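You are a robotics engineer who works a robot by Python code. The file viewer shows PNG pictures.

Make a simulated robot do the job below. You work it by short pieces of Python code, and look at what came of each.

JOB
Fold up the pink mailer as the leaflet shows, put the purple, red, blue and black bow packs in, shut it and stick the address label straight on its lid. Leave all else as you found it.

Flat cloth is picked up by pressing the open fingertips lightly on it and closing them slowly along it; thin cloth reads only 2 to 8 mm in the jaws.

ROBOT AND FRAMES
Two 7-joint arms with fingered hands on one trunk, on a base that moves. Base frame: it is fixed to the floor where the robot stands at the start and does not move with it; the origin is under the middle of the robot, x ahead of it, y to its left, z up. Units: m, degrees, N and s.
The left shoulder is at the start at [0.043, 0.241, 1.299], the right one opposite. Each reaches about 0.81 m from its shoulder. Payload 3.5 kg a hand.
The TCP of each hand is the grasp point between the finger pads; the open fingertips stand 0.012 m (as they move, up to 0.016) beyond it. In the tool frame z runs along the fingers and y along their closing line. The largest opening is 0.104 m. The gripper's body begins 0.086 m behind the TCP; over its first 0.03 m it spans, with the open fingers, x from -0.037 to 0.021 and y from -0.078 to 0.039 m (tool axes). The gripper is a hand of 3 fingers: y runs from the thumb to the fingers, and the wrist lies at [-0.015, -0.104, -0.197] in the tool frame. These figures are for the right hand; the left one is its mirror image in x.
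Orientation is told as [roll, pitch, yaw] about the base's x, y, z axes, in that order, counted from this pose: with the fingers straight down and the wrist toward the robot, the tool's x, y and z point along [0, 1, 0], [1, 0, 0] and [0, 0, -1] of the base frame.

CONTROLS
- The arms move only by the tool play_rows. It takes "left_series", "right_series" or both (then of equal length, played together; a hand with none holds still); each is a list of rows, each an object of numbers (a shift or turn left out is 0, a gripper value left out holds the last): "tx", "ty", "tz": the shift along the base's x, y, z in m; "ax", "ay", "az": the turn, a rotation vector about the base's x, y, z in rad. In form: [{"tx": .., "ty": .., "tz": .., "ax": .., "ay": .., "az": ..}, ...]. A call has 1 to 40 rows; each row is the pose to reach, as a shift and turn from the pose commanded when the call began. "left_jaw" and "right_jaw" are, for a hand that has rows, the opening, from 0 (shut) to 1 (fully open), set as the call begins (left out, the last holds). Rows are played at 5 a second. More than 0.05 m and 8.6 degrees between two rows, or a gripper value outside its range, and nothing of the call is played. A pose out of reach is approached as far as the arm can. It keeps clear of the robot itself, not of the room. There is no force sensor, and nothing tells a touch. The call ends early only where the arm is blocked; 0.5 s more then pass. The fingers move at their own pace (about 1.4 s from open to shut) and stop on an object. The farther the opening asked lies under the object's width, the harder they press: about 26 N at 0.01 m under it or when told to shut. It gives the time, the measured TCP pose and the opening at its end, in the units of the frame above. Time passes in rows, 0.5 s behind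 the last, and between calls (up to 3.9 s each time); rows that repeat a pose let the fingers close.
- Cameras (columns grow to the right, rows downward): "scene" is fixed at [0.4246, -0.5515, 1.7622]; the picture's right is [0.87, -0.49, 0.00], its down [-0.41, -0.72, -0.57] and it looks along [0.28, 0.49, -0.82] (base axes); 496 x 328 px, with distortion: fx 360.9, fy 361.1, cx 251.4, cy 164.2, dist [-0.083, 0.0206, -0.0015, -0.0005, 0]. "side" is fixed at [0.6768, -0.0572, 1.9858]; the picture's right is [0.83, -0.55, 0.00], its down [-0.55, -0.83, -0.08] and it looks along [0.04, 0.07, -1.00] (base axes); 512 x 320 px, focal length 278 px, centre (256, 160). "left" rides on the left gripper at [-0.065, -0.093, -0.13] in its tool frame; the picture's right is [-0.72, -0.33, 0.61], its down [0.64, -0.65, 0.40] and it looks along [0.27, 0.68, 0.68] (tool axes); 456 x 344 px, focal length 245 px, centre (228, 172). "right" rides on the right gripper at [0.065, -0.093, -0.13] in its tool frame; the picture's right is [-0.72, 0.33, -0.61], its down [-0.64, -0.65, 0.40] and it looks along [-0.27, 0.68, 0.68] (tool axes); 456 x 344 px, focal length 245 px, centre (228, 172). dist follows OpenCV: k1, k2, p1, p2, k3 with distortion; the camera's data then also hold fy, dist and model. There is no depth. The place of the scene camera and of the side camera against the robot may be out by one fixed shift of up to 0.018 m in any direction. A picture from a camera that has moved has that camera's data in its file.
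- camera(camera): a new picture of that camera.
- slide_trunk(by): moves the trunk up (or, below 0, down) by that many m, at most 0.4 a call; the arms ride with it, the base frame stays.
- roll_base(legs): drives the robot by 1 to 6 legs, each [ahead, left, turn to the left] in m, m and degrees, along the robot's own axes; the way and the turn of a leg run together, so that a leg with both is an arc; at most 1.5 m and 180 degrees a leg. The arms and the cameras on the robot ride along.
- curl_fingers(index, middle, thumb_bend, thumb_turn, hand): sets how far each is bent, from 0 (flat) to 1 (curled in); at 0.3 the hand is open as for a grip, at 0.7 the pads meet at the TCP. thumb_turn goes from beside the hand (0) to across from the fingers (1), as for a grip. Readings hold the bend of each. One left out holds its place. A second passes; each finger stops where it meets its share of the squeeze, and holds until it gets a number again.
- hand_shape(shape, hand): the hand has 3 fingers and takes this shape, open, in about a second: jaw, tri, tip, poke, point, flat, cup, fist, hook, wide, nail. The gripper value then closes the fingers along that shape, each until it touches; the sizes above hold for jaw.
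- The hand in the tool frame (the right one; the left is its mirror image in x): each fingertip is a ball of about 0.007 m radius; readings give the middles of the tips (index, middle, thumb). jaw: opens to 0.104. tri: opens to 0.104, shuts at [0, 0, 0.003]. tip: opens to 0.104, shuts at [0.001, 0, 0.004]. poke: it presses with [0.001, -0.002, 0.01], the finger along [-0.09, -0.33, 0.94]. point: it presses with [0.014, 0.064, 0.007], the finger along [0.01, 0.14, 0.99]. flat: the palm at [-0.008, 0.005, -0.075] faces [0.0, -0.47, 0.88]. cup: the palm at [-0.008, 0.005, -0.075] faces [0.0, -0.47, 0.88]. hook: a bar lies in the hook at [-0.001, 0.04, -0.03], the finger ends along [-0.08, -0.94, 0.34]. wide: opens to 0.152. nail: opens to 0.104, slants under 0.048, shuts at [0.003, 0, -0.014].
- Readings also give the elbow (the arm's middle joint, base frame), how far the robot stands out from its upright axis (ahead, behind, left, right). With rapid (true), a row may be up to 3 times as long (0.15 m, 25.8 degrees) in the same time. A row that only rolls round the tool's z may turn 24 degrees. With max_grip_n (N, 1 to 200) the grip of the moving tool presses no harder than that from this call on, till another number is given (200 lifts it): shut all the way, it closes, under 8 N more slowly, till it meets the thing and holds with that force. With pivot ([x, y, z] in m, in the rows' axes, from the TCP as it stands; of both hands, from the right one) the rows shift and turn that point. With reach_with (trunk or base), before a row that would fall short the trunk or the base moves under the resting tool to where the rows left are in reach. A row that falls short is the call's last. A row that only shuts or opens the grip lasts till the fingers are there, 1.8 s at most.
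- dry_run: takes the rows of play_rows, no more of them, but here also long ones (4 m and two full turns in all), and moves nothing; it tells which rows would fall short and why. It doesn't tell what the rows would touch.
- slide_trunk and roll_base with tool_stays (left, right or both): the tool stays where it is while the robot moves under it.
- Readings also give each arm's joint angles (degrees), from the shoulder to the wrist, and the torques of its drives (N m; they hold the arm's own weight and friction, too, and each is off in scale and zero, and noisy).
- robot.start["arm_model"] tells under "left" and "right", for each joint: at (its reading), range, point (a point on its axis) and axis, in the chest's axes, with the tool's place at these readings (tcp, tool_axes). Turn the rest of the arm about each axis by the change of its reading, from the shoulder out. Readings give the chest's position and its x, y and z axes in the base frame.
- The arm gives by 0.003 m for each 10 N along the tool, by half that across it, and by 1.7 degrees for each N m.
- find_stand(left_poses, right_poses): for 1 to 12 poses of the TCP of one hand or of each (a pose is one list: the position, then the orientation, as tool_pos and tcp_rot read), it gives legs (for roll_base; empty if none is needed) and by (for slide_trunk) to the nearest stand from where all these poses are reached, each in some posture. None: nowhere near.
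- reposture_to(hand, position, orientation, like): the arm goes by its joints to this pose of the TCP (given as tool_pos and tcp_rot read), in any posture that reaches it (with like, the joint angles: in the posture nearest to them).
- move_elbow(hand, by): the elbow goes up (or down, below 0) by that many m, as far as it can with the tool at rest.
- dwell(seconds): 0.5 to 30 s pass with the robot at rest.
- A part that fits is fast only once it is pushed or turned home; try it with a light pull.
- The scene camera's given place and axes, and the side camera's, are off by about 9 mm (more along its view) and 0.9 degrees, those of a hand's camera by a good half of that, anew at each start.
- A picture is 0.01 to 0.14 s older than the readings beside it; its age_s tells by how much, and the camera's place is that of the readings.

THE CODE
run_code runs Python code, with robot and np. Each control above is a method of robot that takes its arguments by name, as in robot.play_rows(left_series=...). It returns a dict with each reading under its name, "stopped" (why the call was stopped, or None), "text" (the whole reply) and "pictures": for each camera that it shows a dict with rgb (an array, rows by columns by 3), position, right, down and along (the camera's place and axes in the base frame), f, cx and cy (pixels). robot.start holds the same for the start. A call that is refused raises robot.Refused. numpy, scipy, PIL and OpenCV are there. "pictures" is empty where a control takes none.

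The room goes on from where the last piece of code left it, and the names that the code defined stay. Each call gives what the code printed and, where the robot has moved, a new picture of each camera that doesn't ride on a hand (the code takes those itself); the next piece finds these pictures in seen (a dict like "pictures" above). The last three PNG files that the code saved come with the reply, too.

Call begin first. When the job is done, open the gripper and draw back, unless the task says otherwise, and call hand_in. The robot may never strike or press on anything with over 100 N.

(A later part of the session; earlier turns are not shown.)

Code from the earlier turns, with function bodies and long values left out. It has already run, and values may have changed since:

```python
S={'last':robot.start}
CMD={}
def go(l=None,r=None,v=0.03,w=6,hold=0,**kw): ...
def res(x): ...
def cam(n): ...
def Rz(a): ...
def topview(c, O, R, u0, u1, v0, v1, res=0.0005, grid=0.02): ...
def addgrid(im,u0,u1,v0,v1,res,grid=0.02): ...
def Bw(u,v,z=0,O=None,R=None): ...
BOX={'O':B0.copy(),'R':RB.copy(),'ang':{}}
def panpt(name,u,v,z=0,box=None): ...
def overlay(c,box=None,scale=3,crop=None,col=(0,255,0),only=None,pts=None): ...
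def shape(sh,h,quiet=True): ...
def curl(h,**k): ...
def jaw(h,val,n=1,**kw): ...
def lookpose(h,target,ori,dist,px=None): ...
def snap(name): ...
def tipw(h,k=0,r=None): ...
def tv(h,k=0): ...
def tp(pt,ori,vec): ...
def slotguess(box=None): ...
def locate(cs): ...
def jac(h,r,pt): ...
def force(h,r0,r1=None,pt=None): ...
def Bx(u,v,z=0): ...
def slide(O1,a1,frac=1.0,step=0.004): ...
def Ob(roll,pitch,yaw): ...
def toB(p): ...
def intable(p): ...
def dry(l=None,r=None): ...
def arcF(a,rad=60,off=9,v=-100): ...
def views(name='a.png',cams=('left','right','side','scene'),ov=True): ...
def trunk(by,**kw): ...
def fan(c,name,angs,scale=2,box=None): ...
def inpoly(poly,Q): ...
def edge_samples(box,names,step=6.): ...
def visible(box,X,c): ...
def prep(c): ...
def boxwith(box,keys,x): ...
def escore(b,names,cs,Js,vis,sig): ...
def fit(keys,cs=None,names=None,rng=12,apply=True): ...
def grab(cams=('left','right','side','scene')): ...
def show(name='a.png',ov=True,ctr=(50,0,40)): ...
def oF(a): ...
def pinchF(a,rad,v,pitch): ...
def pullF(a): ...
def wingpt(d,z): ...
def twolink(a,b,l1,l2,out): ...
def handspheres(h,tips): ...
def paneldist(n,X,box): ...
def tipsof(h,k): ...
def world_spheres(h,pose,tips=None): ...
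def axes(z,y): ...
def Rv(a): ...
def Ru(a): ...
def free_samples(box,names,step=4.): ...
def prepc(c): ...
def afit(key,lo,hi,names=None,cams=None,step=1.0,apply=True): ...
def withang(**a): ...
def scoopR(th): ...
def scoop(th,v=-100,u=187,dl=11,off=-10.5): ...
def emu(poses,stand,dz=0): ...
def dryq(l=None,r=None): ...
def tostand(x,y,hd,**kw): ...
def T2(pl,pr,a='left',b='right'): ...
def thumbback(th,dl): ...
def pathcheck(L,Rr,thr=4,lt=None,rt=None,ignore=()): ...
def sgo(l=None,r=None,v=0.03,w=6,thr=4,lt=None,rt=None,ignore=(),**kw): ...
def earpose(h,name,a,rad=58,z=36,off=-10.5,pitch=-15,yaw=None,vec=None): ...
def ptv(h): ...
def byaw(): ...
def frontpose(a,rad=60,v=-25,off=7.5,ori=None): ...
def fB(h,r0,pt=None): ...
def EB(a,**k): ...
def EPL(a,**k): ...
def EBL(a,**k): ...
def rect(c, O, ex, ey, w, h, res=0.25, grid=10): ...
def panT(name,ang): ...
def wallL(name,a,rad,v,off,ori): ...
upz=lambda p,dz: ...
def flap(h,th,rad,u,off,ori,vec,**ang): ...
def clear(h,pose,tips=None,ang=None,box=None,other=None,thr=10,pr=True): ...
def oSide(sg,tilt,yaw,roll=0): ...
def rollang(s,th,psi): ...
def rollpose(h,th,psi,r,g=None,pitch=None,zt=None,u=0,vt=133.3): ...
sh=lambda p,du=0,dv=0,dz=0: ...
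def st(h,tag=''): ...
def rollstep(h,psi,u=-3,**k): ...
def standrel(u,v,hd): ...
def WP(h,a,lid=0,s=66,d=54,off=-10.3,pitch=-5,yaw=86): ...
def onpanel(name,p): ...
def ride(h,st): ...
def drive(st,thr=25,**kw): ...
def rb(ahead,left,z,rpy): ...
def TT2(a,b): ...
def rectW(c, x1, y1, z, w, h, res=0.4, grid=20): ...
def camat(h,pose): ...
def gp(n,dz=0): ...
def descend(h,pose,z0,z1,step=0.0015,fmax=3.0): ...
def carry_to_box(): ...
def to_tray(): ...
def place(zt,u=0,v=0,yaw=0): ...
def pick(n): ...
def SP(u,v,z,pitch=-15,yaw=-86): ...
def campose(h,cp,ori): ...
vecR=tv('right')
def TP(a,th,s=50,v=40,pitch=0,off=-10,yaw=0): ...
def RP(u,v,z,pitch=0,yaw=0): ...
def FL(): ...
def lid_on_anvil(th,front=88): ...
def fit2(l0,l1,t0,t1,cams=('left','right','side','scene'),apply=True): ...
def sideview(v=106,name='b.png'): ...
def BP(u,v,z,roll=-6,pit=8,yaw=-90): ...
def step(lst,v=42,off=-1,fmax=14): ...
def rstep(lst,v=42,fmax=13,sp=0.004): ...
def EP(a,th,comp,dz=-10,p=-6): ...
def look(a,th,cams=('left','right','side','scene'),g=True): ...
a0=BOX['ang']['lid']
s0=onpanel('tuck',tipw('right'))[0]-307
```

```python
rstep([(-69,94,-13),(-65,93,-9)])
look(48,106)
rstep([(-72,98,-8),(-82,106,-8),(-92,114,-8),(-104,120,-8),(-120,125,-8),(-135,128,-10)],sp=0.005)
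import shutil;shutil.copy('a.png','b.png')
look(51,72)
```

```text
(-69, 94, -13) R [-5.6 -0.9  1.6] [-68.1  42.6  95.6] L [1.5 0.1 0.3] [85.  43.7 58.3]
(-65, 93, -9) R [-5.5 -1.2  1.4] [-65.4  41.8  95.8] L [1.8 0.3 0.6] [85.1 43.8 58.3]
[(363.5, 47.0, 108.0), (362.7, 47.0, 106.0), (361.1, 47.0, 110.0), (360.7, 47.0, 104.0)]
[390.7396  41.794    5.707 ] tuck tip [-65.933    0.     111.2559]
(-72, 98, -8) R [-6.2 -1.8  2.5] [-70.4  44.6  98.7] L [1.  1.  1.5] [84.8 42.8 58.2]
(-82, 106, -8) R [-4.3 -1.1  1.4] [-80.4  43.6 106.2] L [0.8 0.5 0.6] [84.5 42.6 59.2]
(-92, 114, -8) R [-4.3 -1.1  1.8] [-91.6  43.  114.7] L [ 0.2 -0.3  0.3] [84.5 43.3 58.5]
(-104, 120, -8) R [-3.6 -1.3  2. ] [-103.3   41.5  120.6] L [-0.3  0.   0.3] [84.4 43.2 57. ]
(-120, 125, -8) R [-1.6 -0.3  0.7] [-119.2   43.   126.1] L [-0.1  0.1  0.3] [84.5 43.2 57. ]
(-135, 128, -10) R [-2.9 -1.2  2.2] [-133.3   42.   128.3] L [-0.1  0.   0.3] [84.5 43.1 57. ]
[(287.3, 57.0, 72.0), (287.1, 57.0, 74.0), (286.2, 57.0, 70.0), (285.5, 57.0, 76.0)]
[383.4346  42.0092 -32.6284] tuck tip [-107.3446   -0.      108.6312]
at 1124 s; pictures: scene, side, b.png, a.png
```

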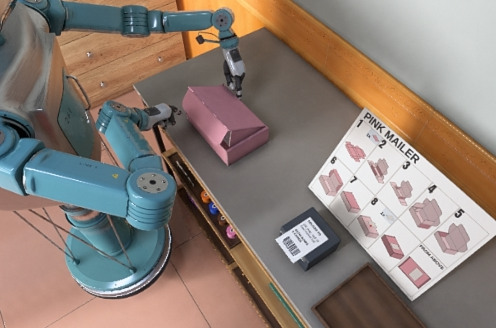

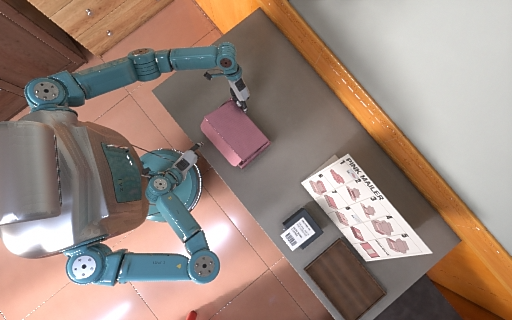

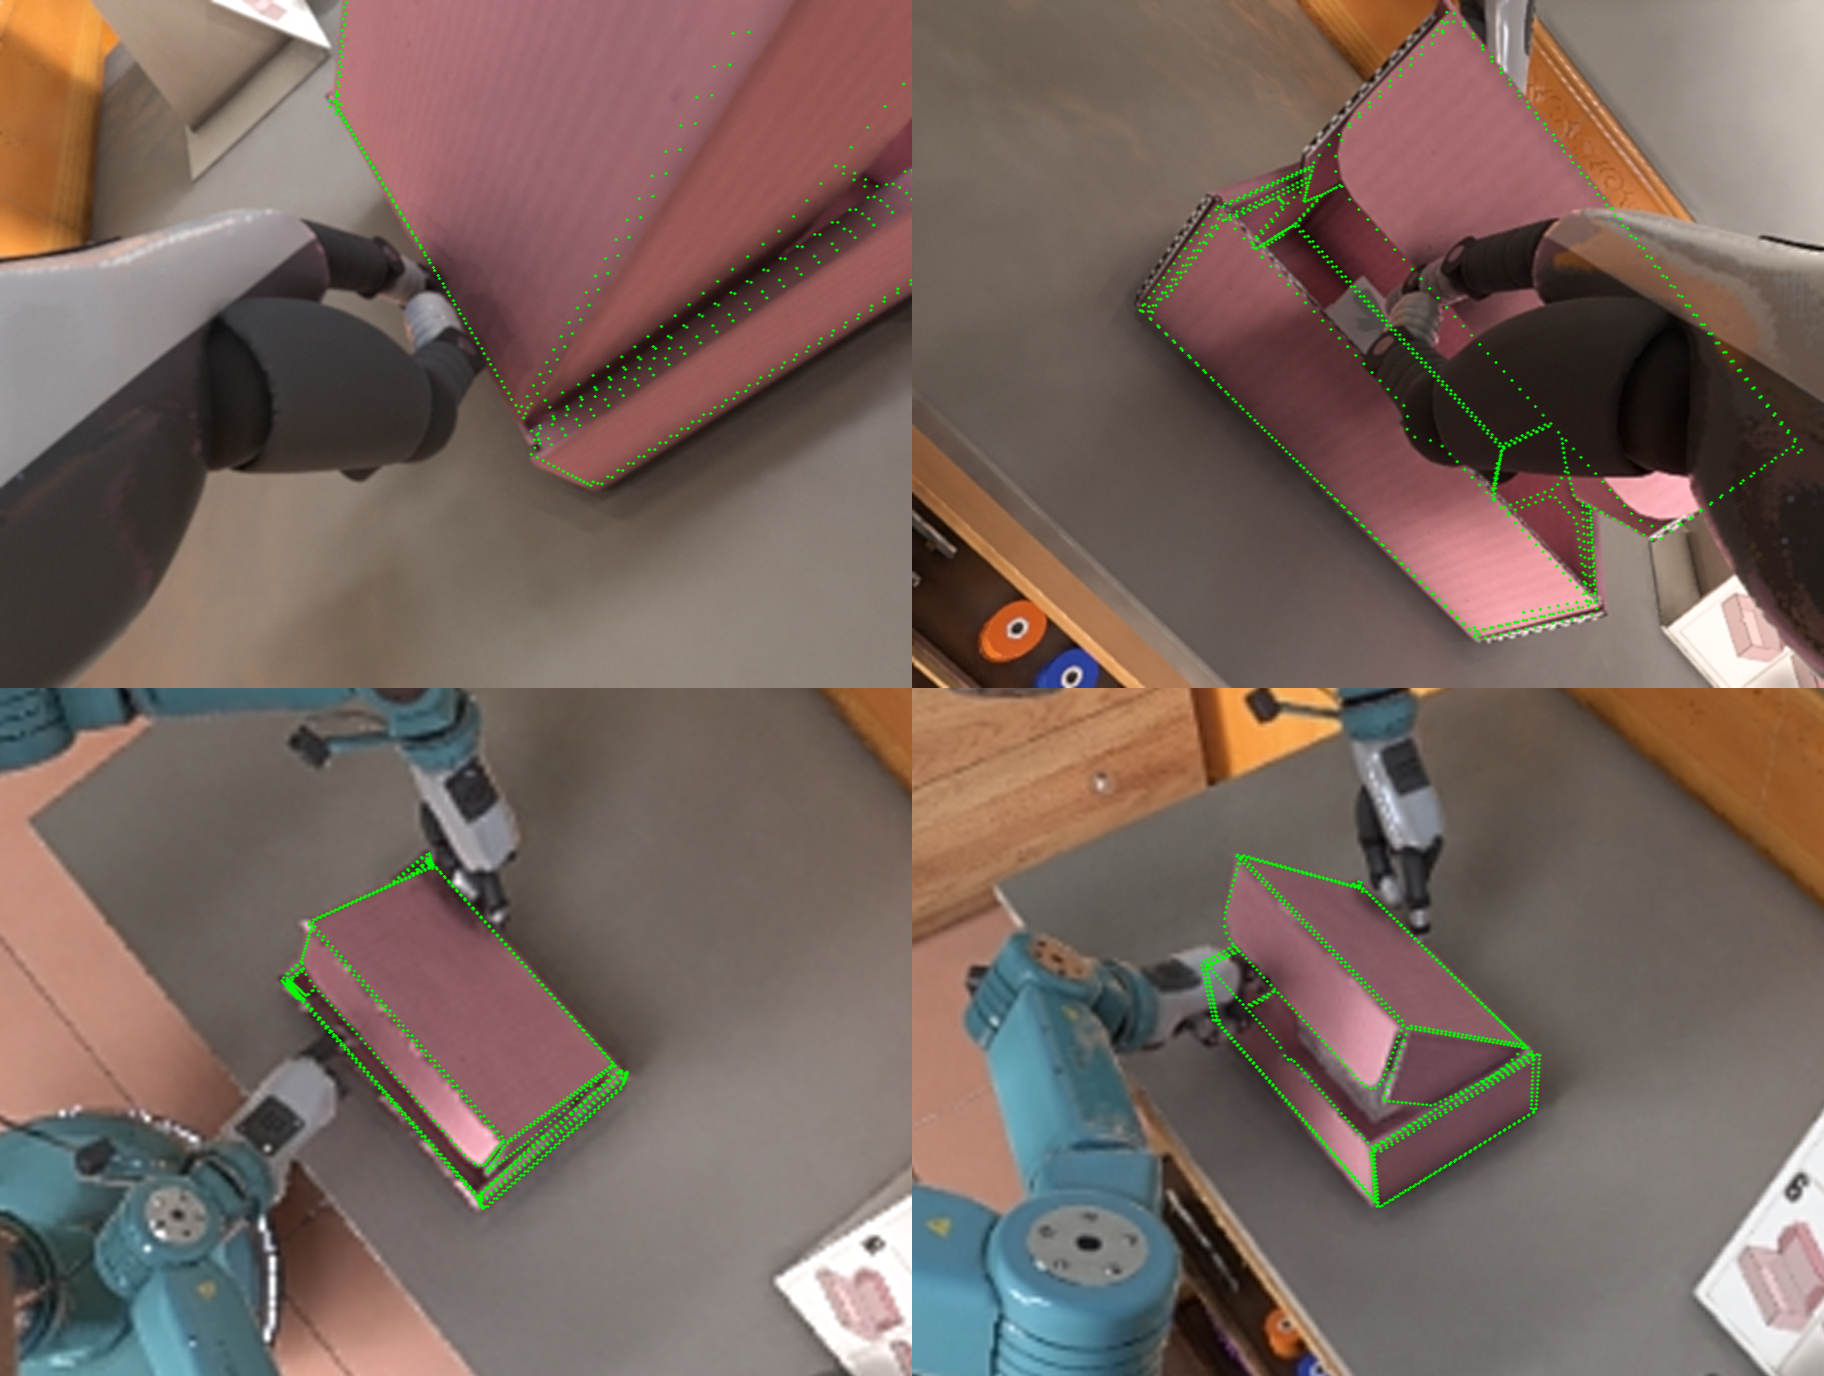

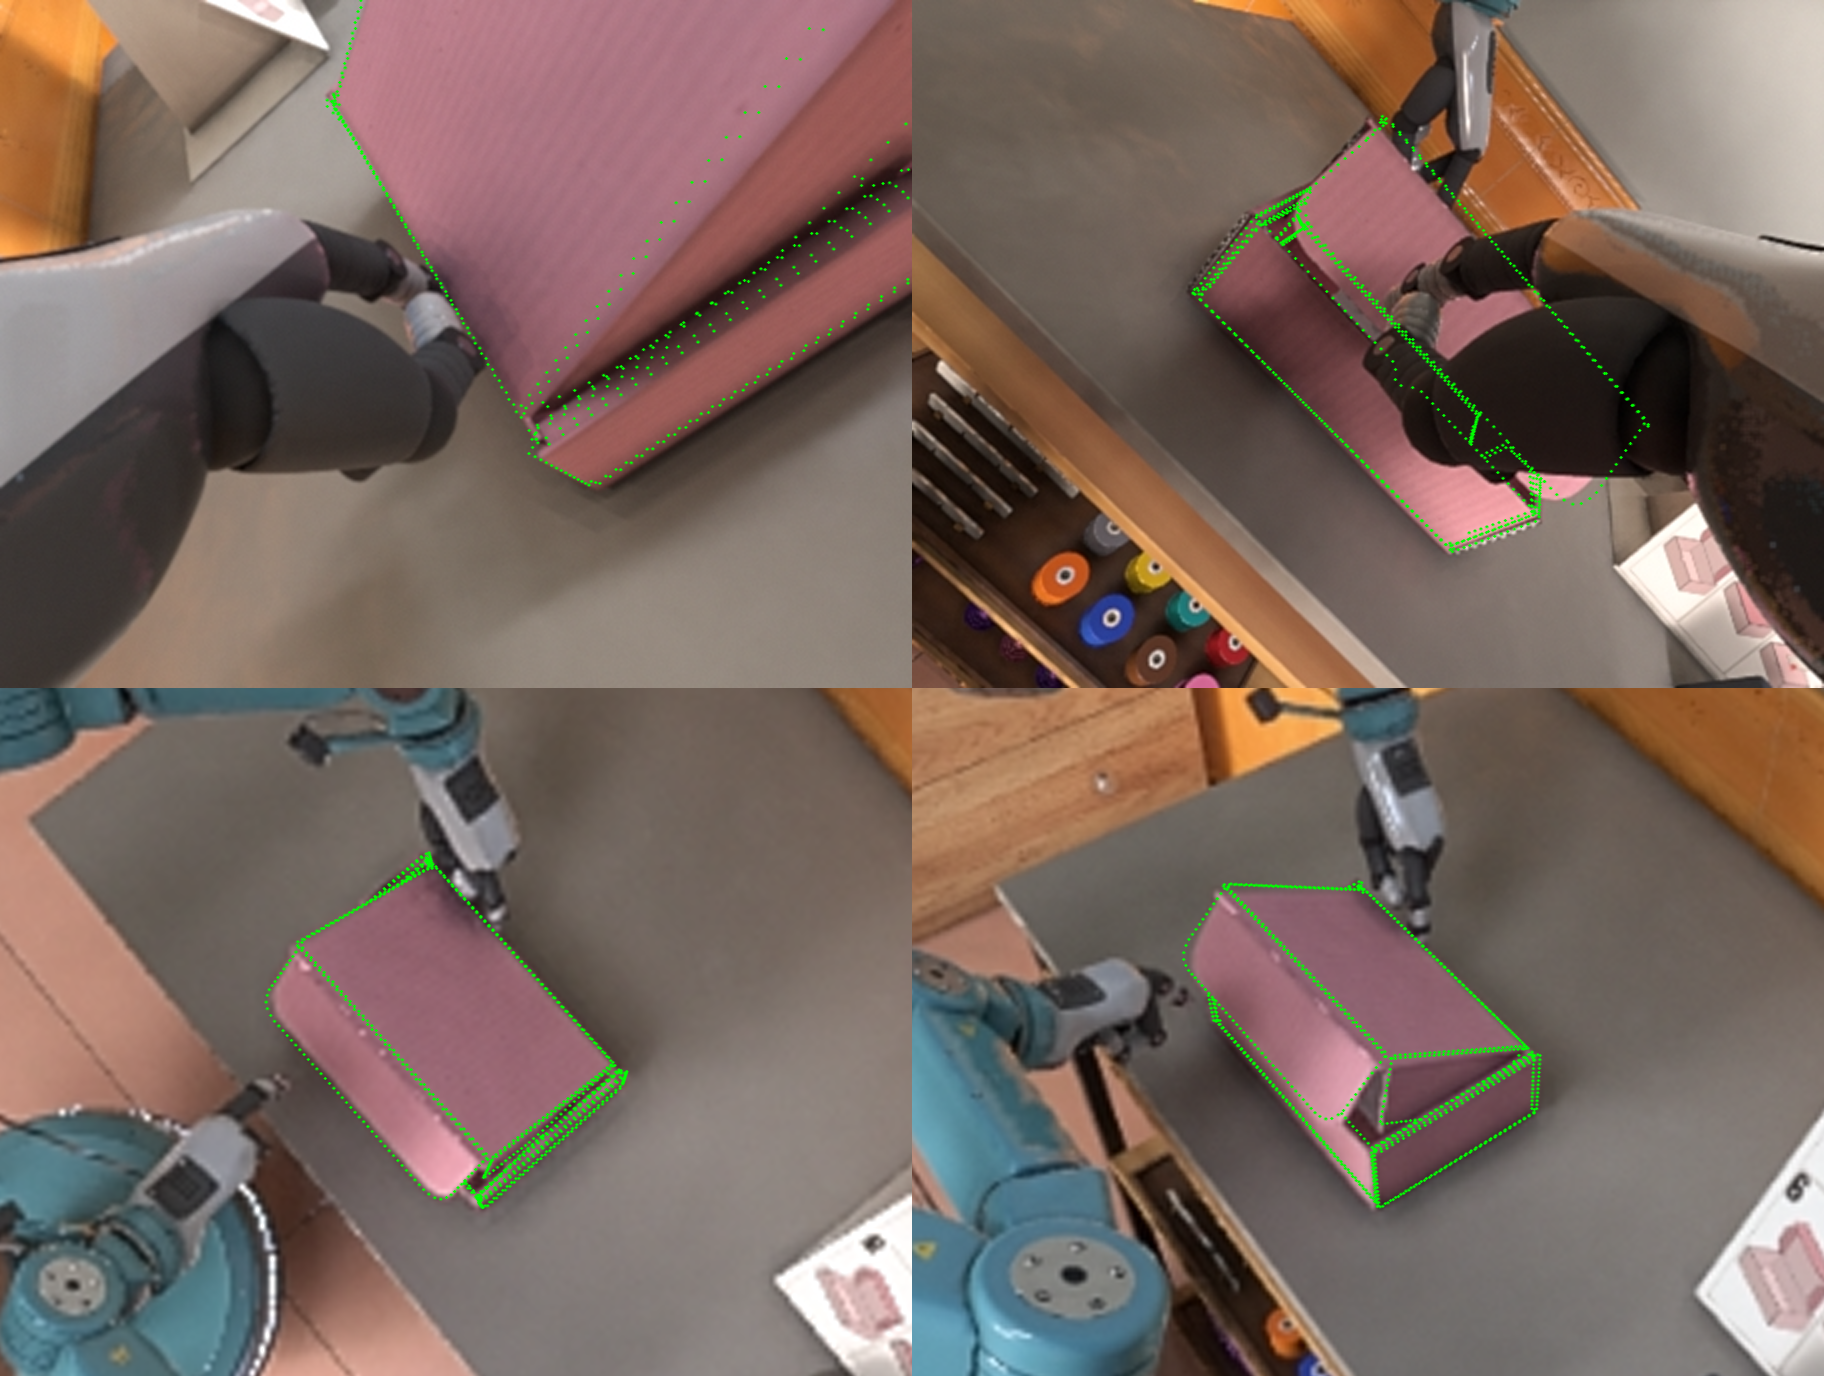

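```python
look(61,76,g=False)
a0,t0=BOX['ang']['lid'],BOX['ang']['tuck']
go(r=[TP(a0,t0,s=55,v=42,pitch=-14,yaw=8,off=-22),TP(a0,t0,s=55,v=42,pitch=-16,yaw=8,off=-8)],v=0.008,quiet=True)
step([(a0-0.5,t0+5,55,-17),(a0-1,t0+11,55,-18),(a0-1,t0+17,55,-19)],off=-5)
look(a0+1,t0+14)
```

```text
[(353.1, 60.0, 74.0), (352.7, 60.0, 72.0), (351.9, 60.0, 76.0), (350.0, 60.0, 78.0)]
[372.5743  42.0092 -41.2035] tuck tip [-107.3376   -0.       97.1369]
(np.float64(59.5), np.float64(79.0), 55) R [-1.4  0.1  0. ] [-94.5  43.2 109.3] cmd [-95.6  42.  108.3] L [-0.2 -0.1  0.1] [84.7 42.9 58.1]
(np.float64(59.0), np.float64(85.0), 55) R [-2.3 -0.1  0.1] [-90.3  43.  106.5] cmd [-90.9  42.  105.9] L [0.3 0.2 0.3] [85. 43. 58.]
(np.float64(59.0), np.float64(91.0), 55) R [-4.3 -1.2  1.4] [-85.8  43.4 103.7] cmd [-86.2  42.  102.6] L [ 0.8 -0.   0.5] [83.4 43.9 58.4]
[(360.3, 63.0, 92.0), (360.2, 63.0, 90.0), (358.7, 63.0, 88.0), (357.9, 63.0, 94.0)]
[348.6592  43.4389  -7.2284] tuck tip [-90.0587  -0.      75.4882]
at 1128 s; pictures: scene, side, a.png
```

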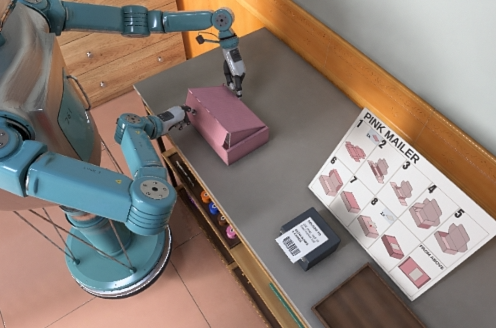

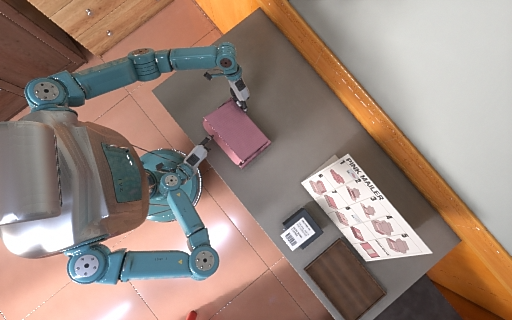

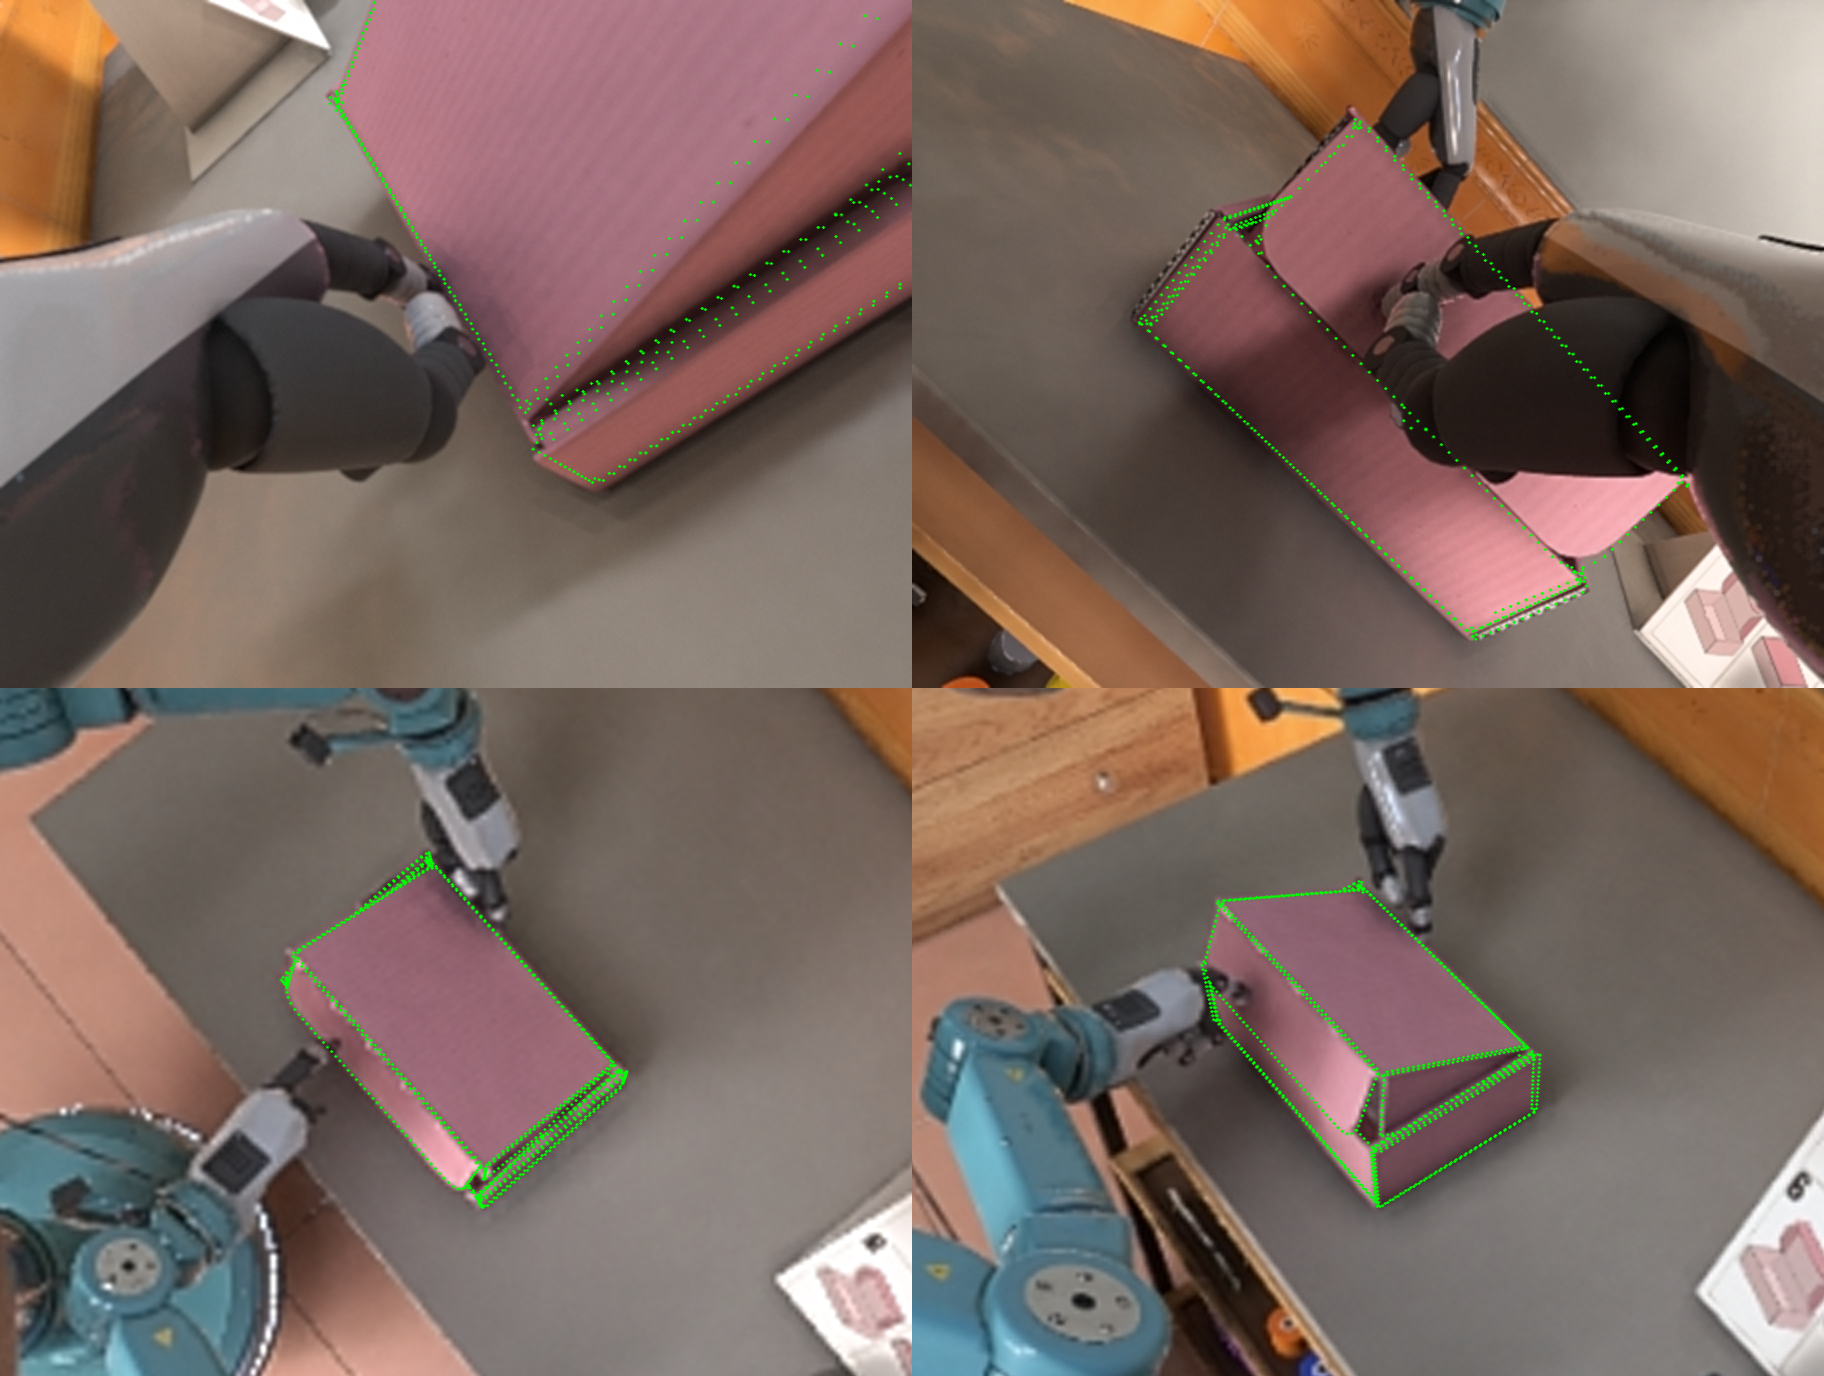

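```python
step([(62,96,42,-19),(61,101,42,-19),(61,106,42,-19)],off=-5.5)
look(61,105)
```

```text
(62, 96, 42) R [-4.9 -0.4  0.9] [-80.4  41.9 105.4] cmd [-79.2  42.  104.1] L [ 1.4 -0.   0.4] [85.1 44.2 57.5]
(61, 101, 42) R [-5.7 -1.   1.3] [-74.6  43.5 107. ] cmd [-75.2  42.  105.3] L [ 2.  -0.1 -0.2] [86.3 42.6 57.6]
(61, 106, 42) R [-6.4 -1.2  1.5] [-70.9  42.9 105.8] cmd [-71.8  42.  104. ] L [2.5 0.3 0.2] [85.5 43.8 57.4]
[(371.7, 61.0, 111.0), (369.7, 61.0, 109.0), (369.0, 61.0, 113.0), (365.7, 61.0, 107.0)]
[346.5929  42.9115  -8.5038] tuck tip [-67.6618  -0.      74.7787]
at 1130 s; pictures: scene, side, a.png
```

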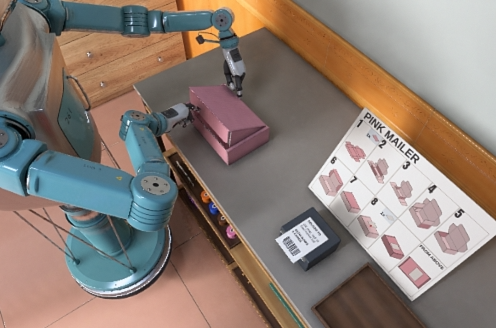

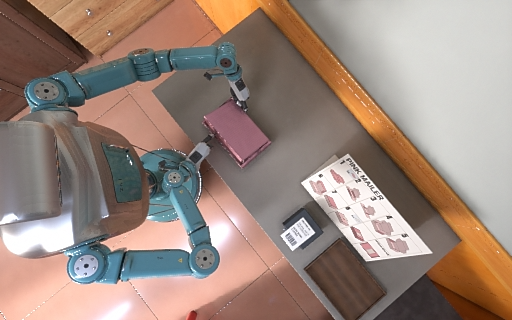

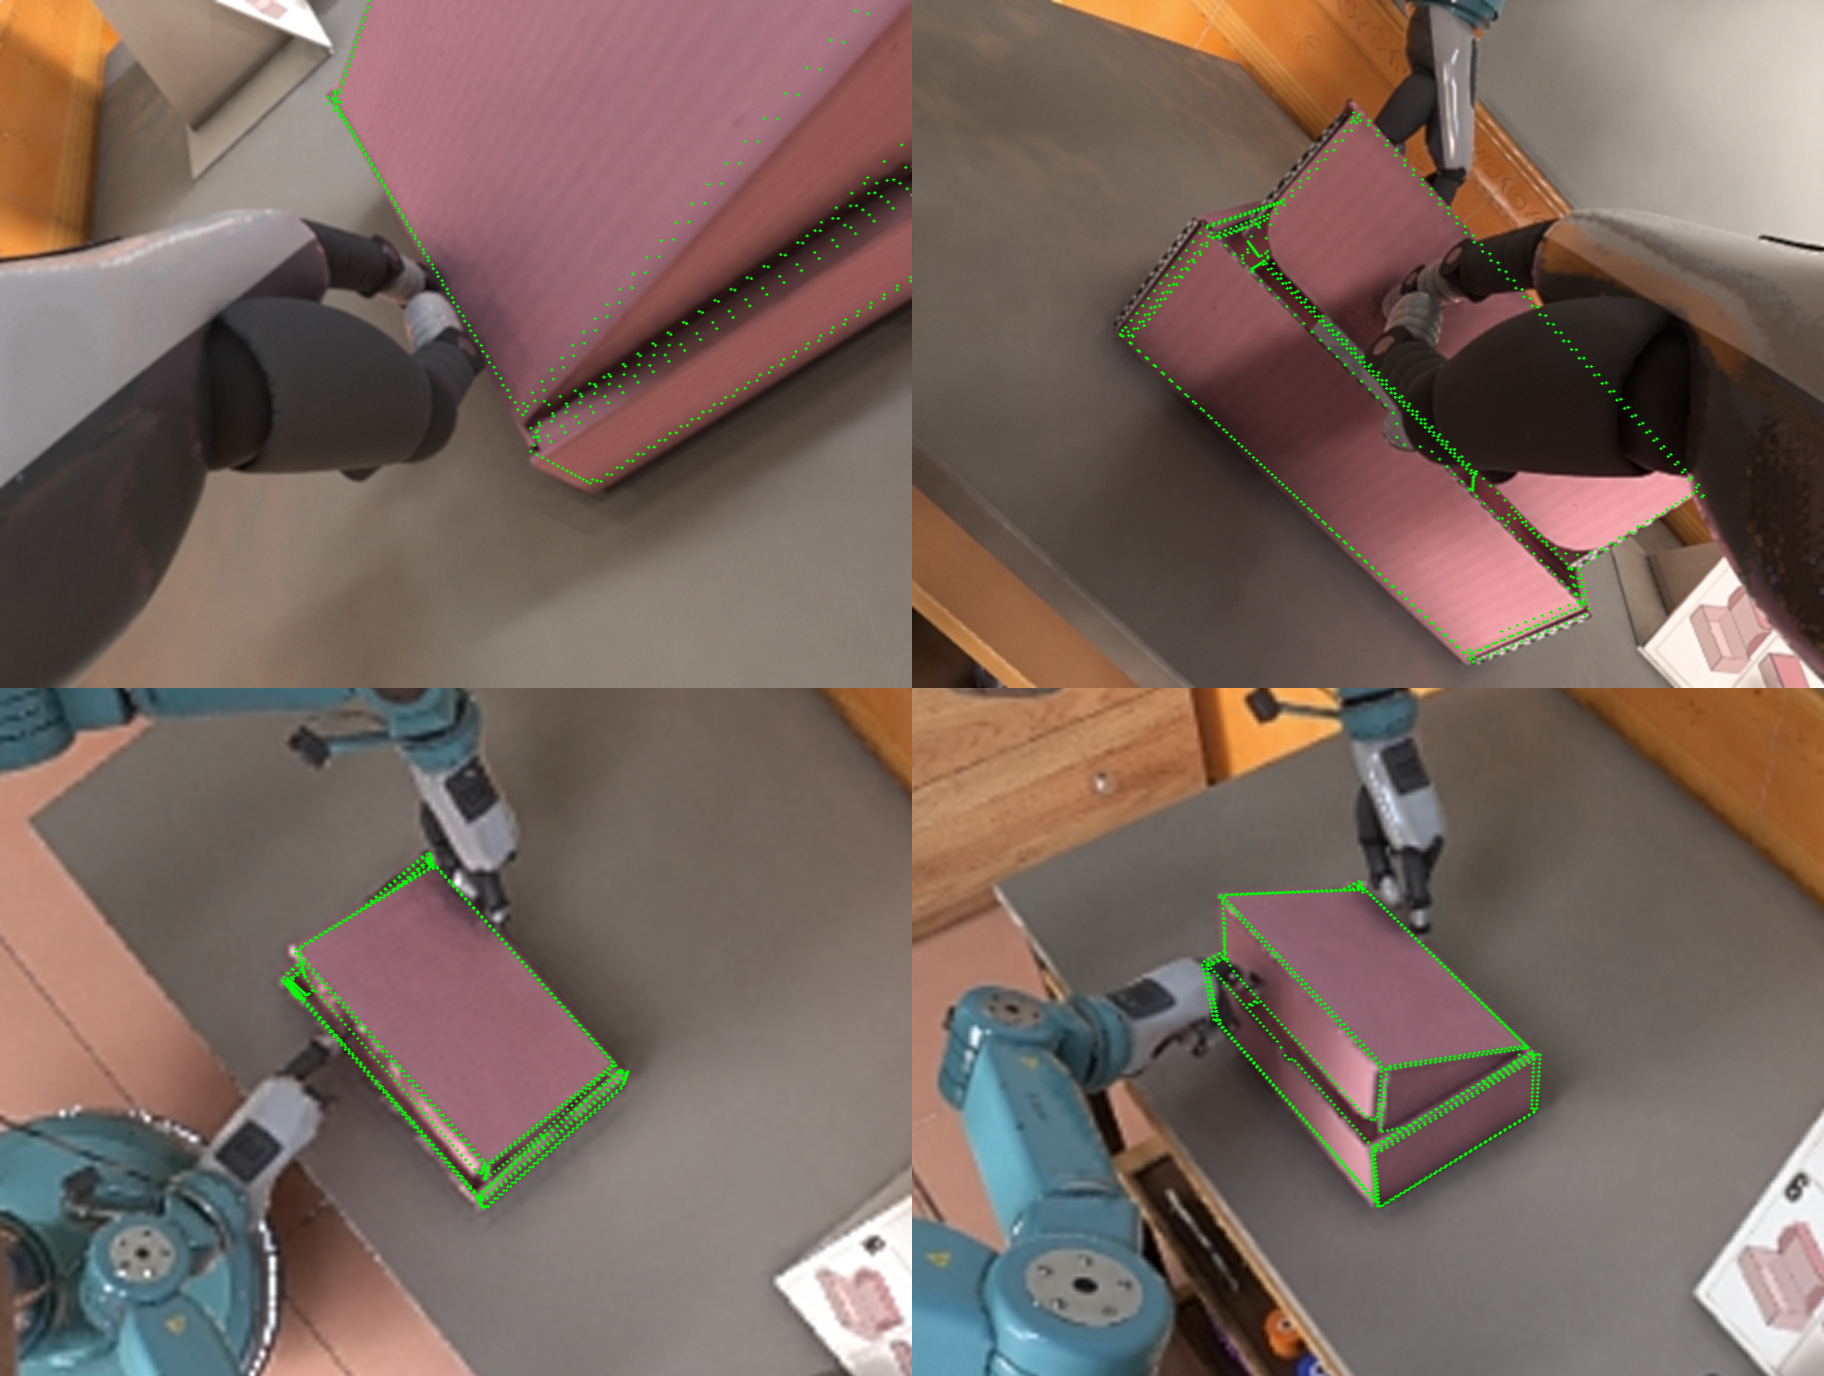

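```python
step([(63,105.5,42,-19),(65,105,42,-19),(67,104,42,-19),(69,103,42,-19)],off=-5.5)
look(68,105)
```

```text
(63, 105.5, 42) R [-4.9 -0.6  1. ] [-73.6  44.9  98.1] cmd [-73.2  42.   98.9] L [2.5 0.1 0.2] [84.7 44.1 56.5]
(65, 105, 42) R [-5.  -0.5  0.8] [-71.9  44.1  94.7] cmd [-74.4  42.   93.7] L [2.8 0.6 0.8] [84.8 44.3 56.7]
(67, 104, 42) R [-3.4  0.4  0.3] [-73.9  45.7  90.6] cmd [-75.8  42.   88.5] L [2.3 0.9 0.8] [85.4 43.3 57.4]
(69, 103, 42) R [-2.8  0.6  0. ] [-76.5  44.7  83.9] cmd [-77.   42.   83.3] L [2.1 0.3 0.5] [85.8 43.1 56.8]
[(331.3, 69.0, 103.0), (331.0, 69.0, 105.0), (330.5, 69.0, 101.0), (329.2, 69.0, 99.0)]
[348.3858  44.6883  -5.362 ] tuck tip [-76.4572   0.      55.0238]
at 1134 s; pictures: scene, side, a.png
```

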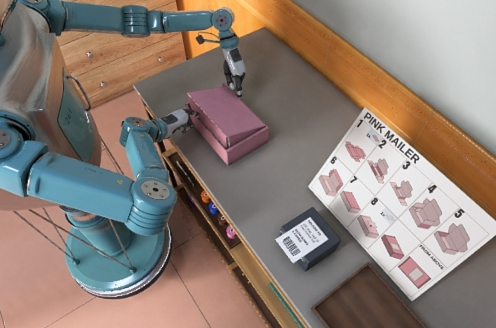

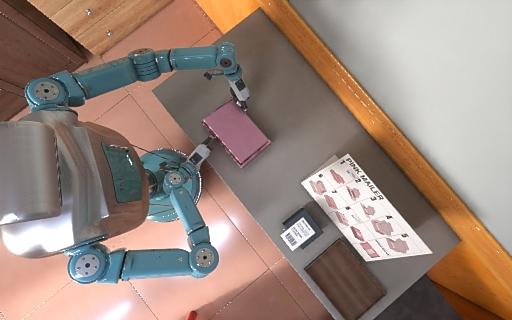

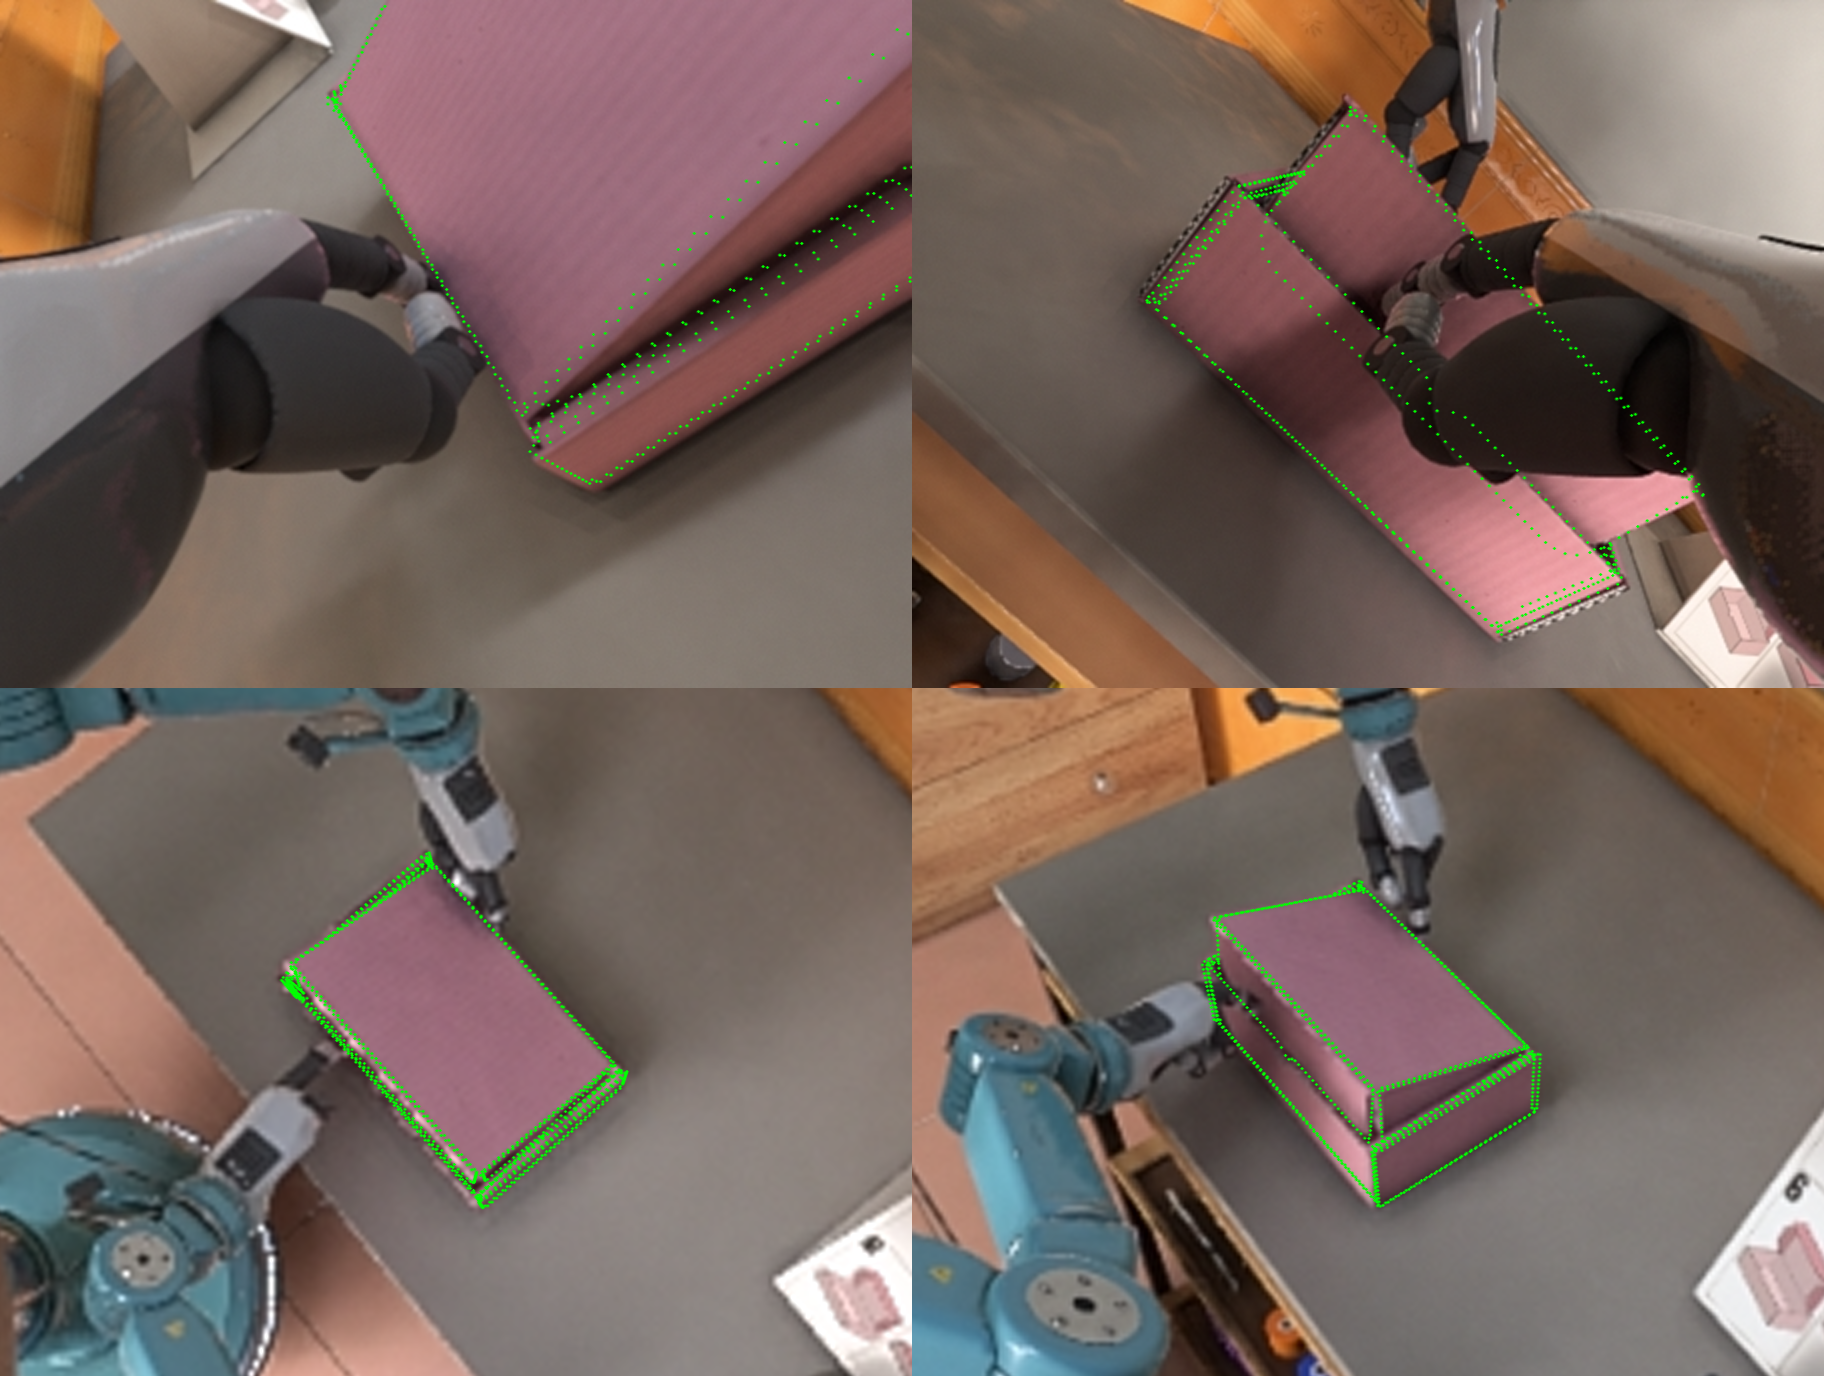

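```python
rstep([(-84,84,-19),(-95,86,-17)],sp=0.003)
go(r=[RP(-110,35,110,-10,8),RP(-100,25,150,-3,8),RP(-52,15,148,0,8)],v=0.015,quiet=True,hold=1)
look(69,100)
```

```text
(-84, 84, -19) R [-0.5  1.4 -1. ] [-82.4  42.7  85.6] L [1.3 0.2 0.3] [83.9 41.7 57.7]
(-95, 86, -17) R [-0.4 -0.1 -0.2] [-93.   41.8  86.3] L [-0.3  0.   0.3] [83.9 42.5 57.9]
[(407.8, 69.0, 106.0), (405.4, 69.0, 108.0), (403.5, 70.0, 106.0), (403.2, 69.0, 110.0)]
[281.6557  14.829   15.9468] tuck tip [-72.8093  -0.      54.6725]
at 1139 s; pictures: scene, side, a.png
```

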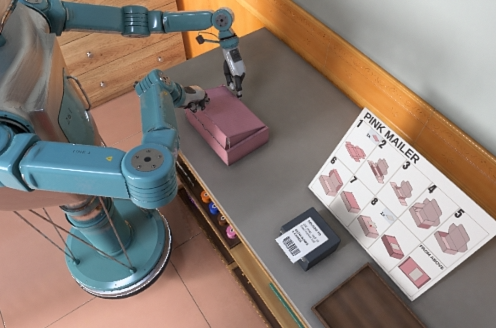

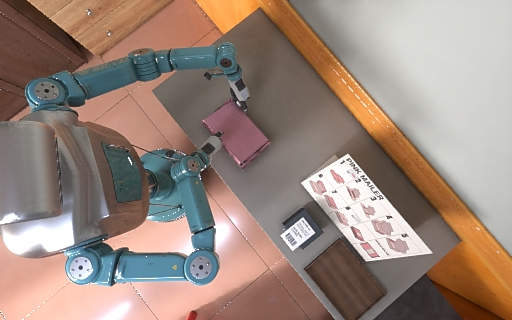

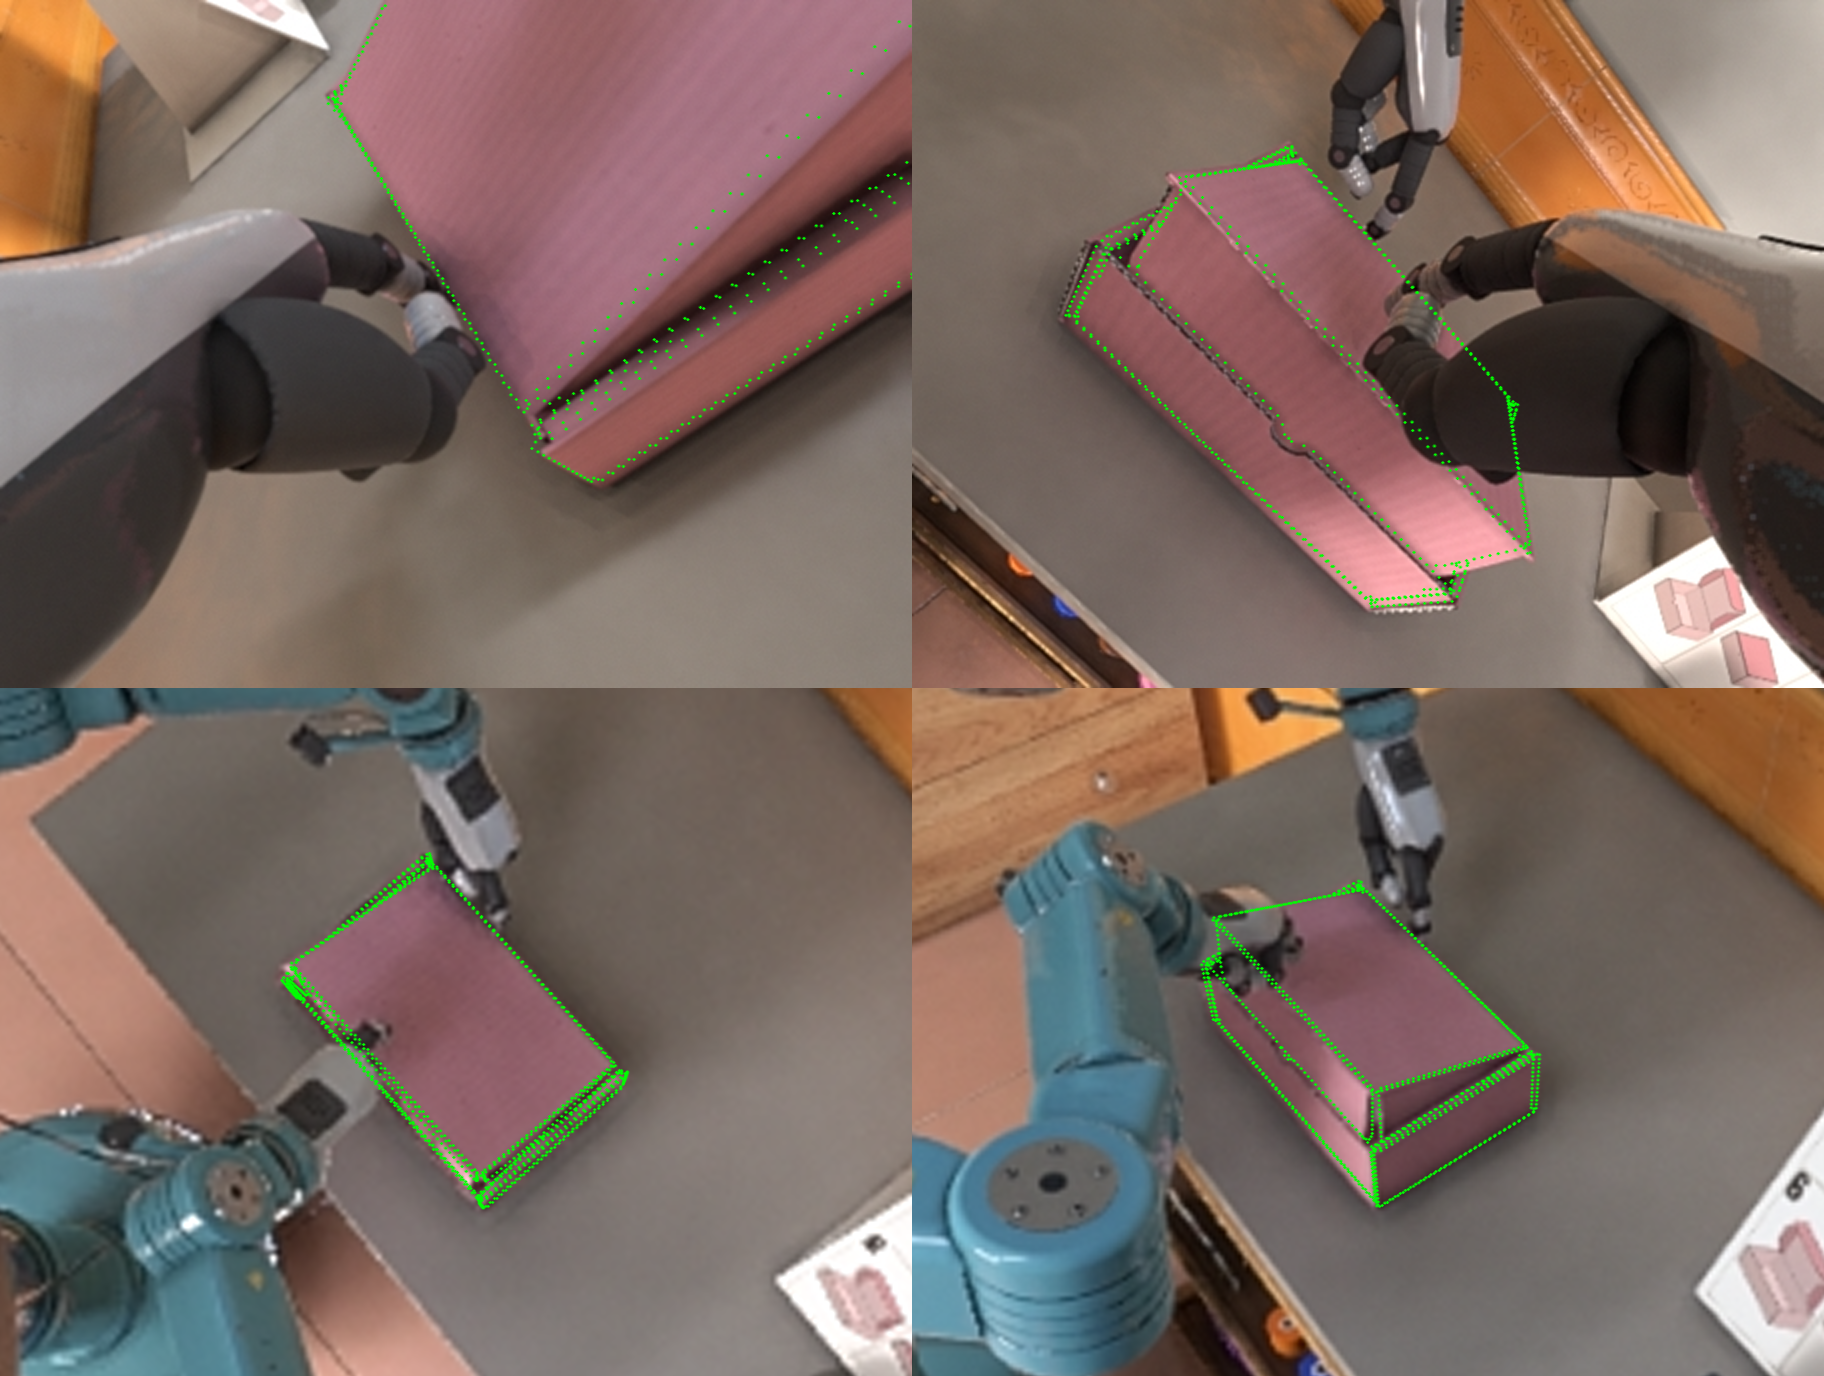

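```python
def LP(a,s=135,v=10,off=-9,pitch=0): return tp(panpt('lid',152+s,v,off,withang(lid=a)),Ob(0,pitch,8),vecR)
go(r=[LP(66)],v=0.006,quiet=True,hold=1);r_ref=S['last']
for a in (70,74,78,81,84,86,88,89,90,91):
    go(r=[LP(a)],v=0.004,quiet=True);f=fB('right',r_ref);print(a,f,np.round(toB(tipw('right')),1),np.round(toB(CMD['right'][0]+CMD['right'][1]@vecR),1))
    if f[2]>10: break
grab();BOX['ang'].update(lid=89,tuck=90);show(ctr=(0,0,40))
```

```text
70 [ 0.5  0.4 -0.4] [-46.    9.8 123.3] [-47.5  10.  122.5]
74 [0.8 0.2 0.3] [-49.1  10.4 114.7] [-50.7  10.  113.7]
78 [1.9 0.4 0.2] [-52.2  10.2 106.3] [-53.4  10.  104.6]
81 [ 0.4 -0.1  1.9] [-53.6  10.4 100. ] [-54.9  10.   97.7]
84 [-0.2 -0.5  2.5] [-53.7  10.7  92.7] [-56.1  10.   90.7]
86 [2.6 1.2 0. ] [-55.6  12.6  87.5] [-56.7  10.   86. ]
88 [ 0.1 -0.2  2.3] [-55.2  11.7  83.5] [-57.1  10.   81.3]
89 [ 1.4 -0.4  1.5] [-55.3  11.5  80.2] [-57.3  10.   79. ]
90 [ 0.2 -0.5  2. ] [-57.9  10.8  77.7] [-57.4  10.   76.6]
91 [1.4 0.2 0.8] [-56.1  11.2  74.6] [-57.5  10.   74.3]
at 1148 s; pictures: scene, side, a.png
```

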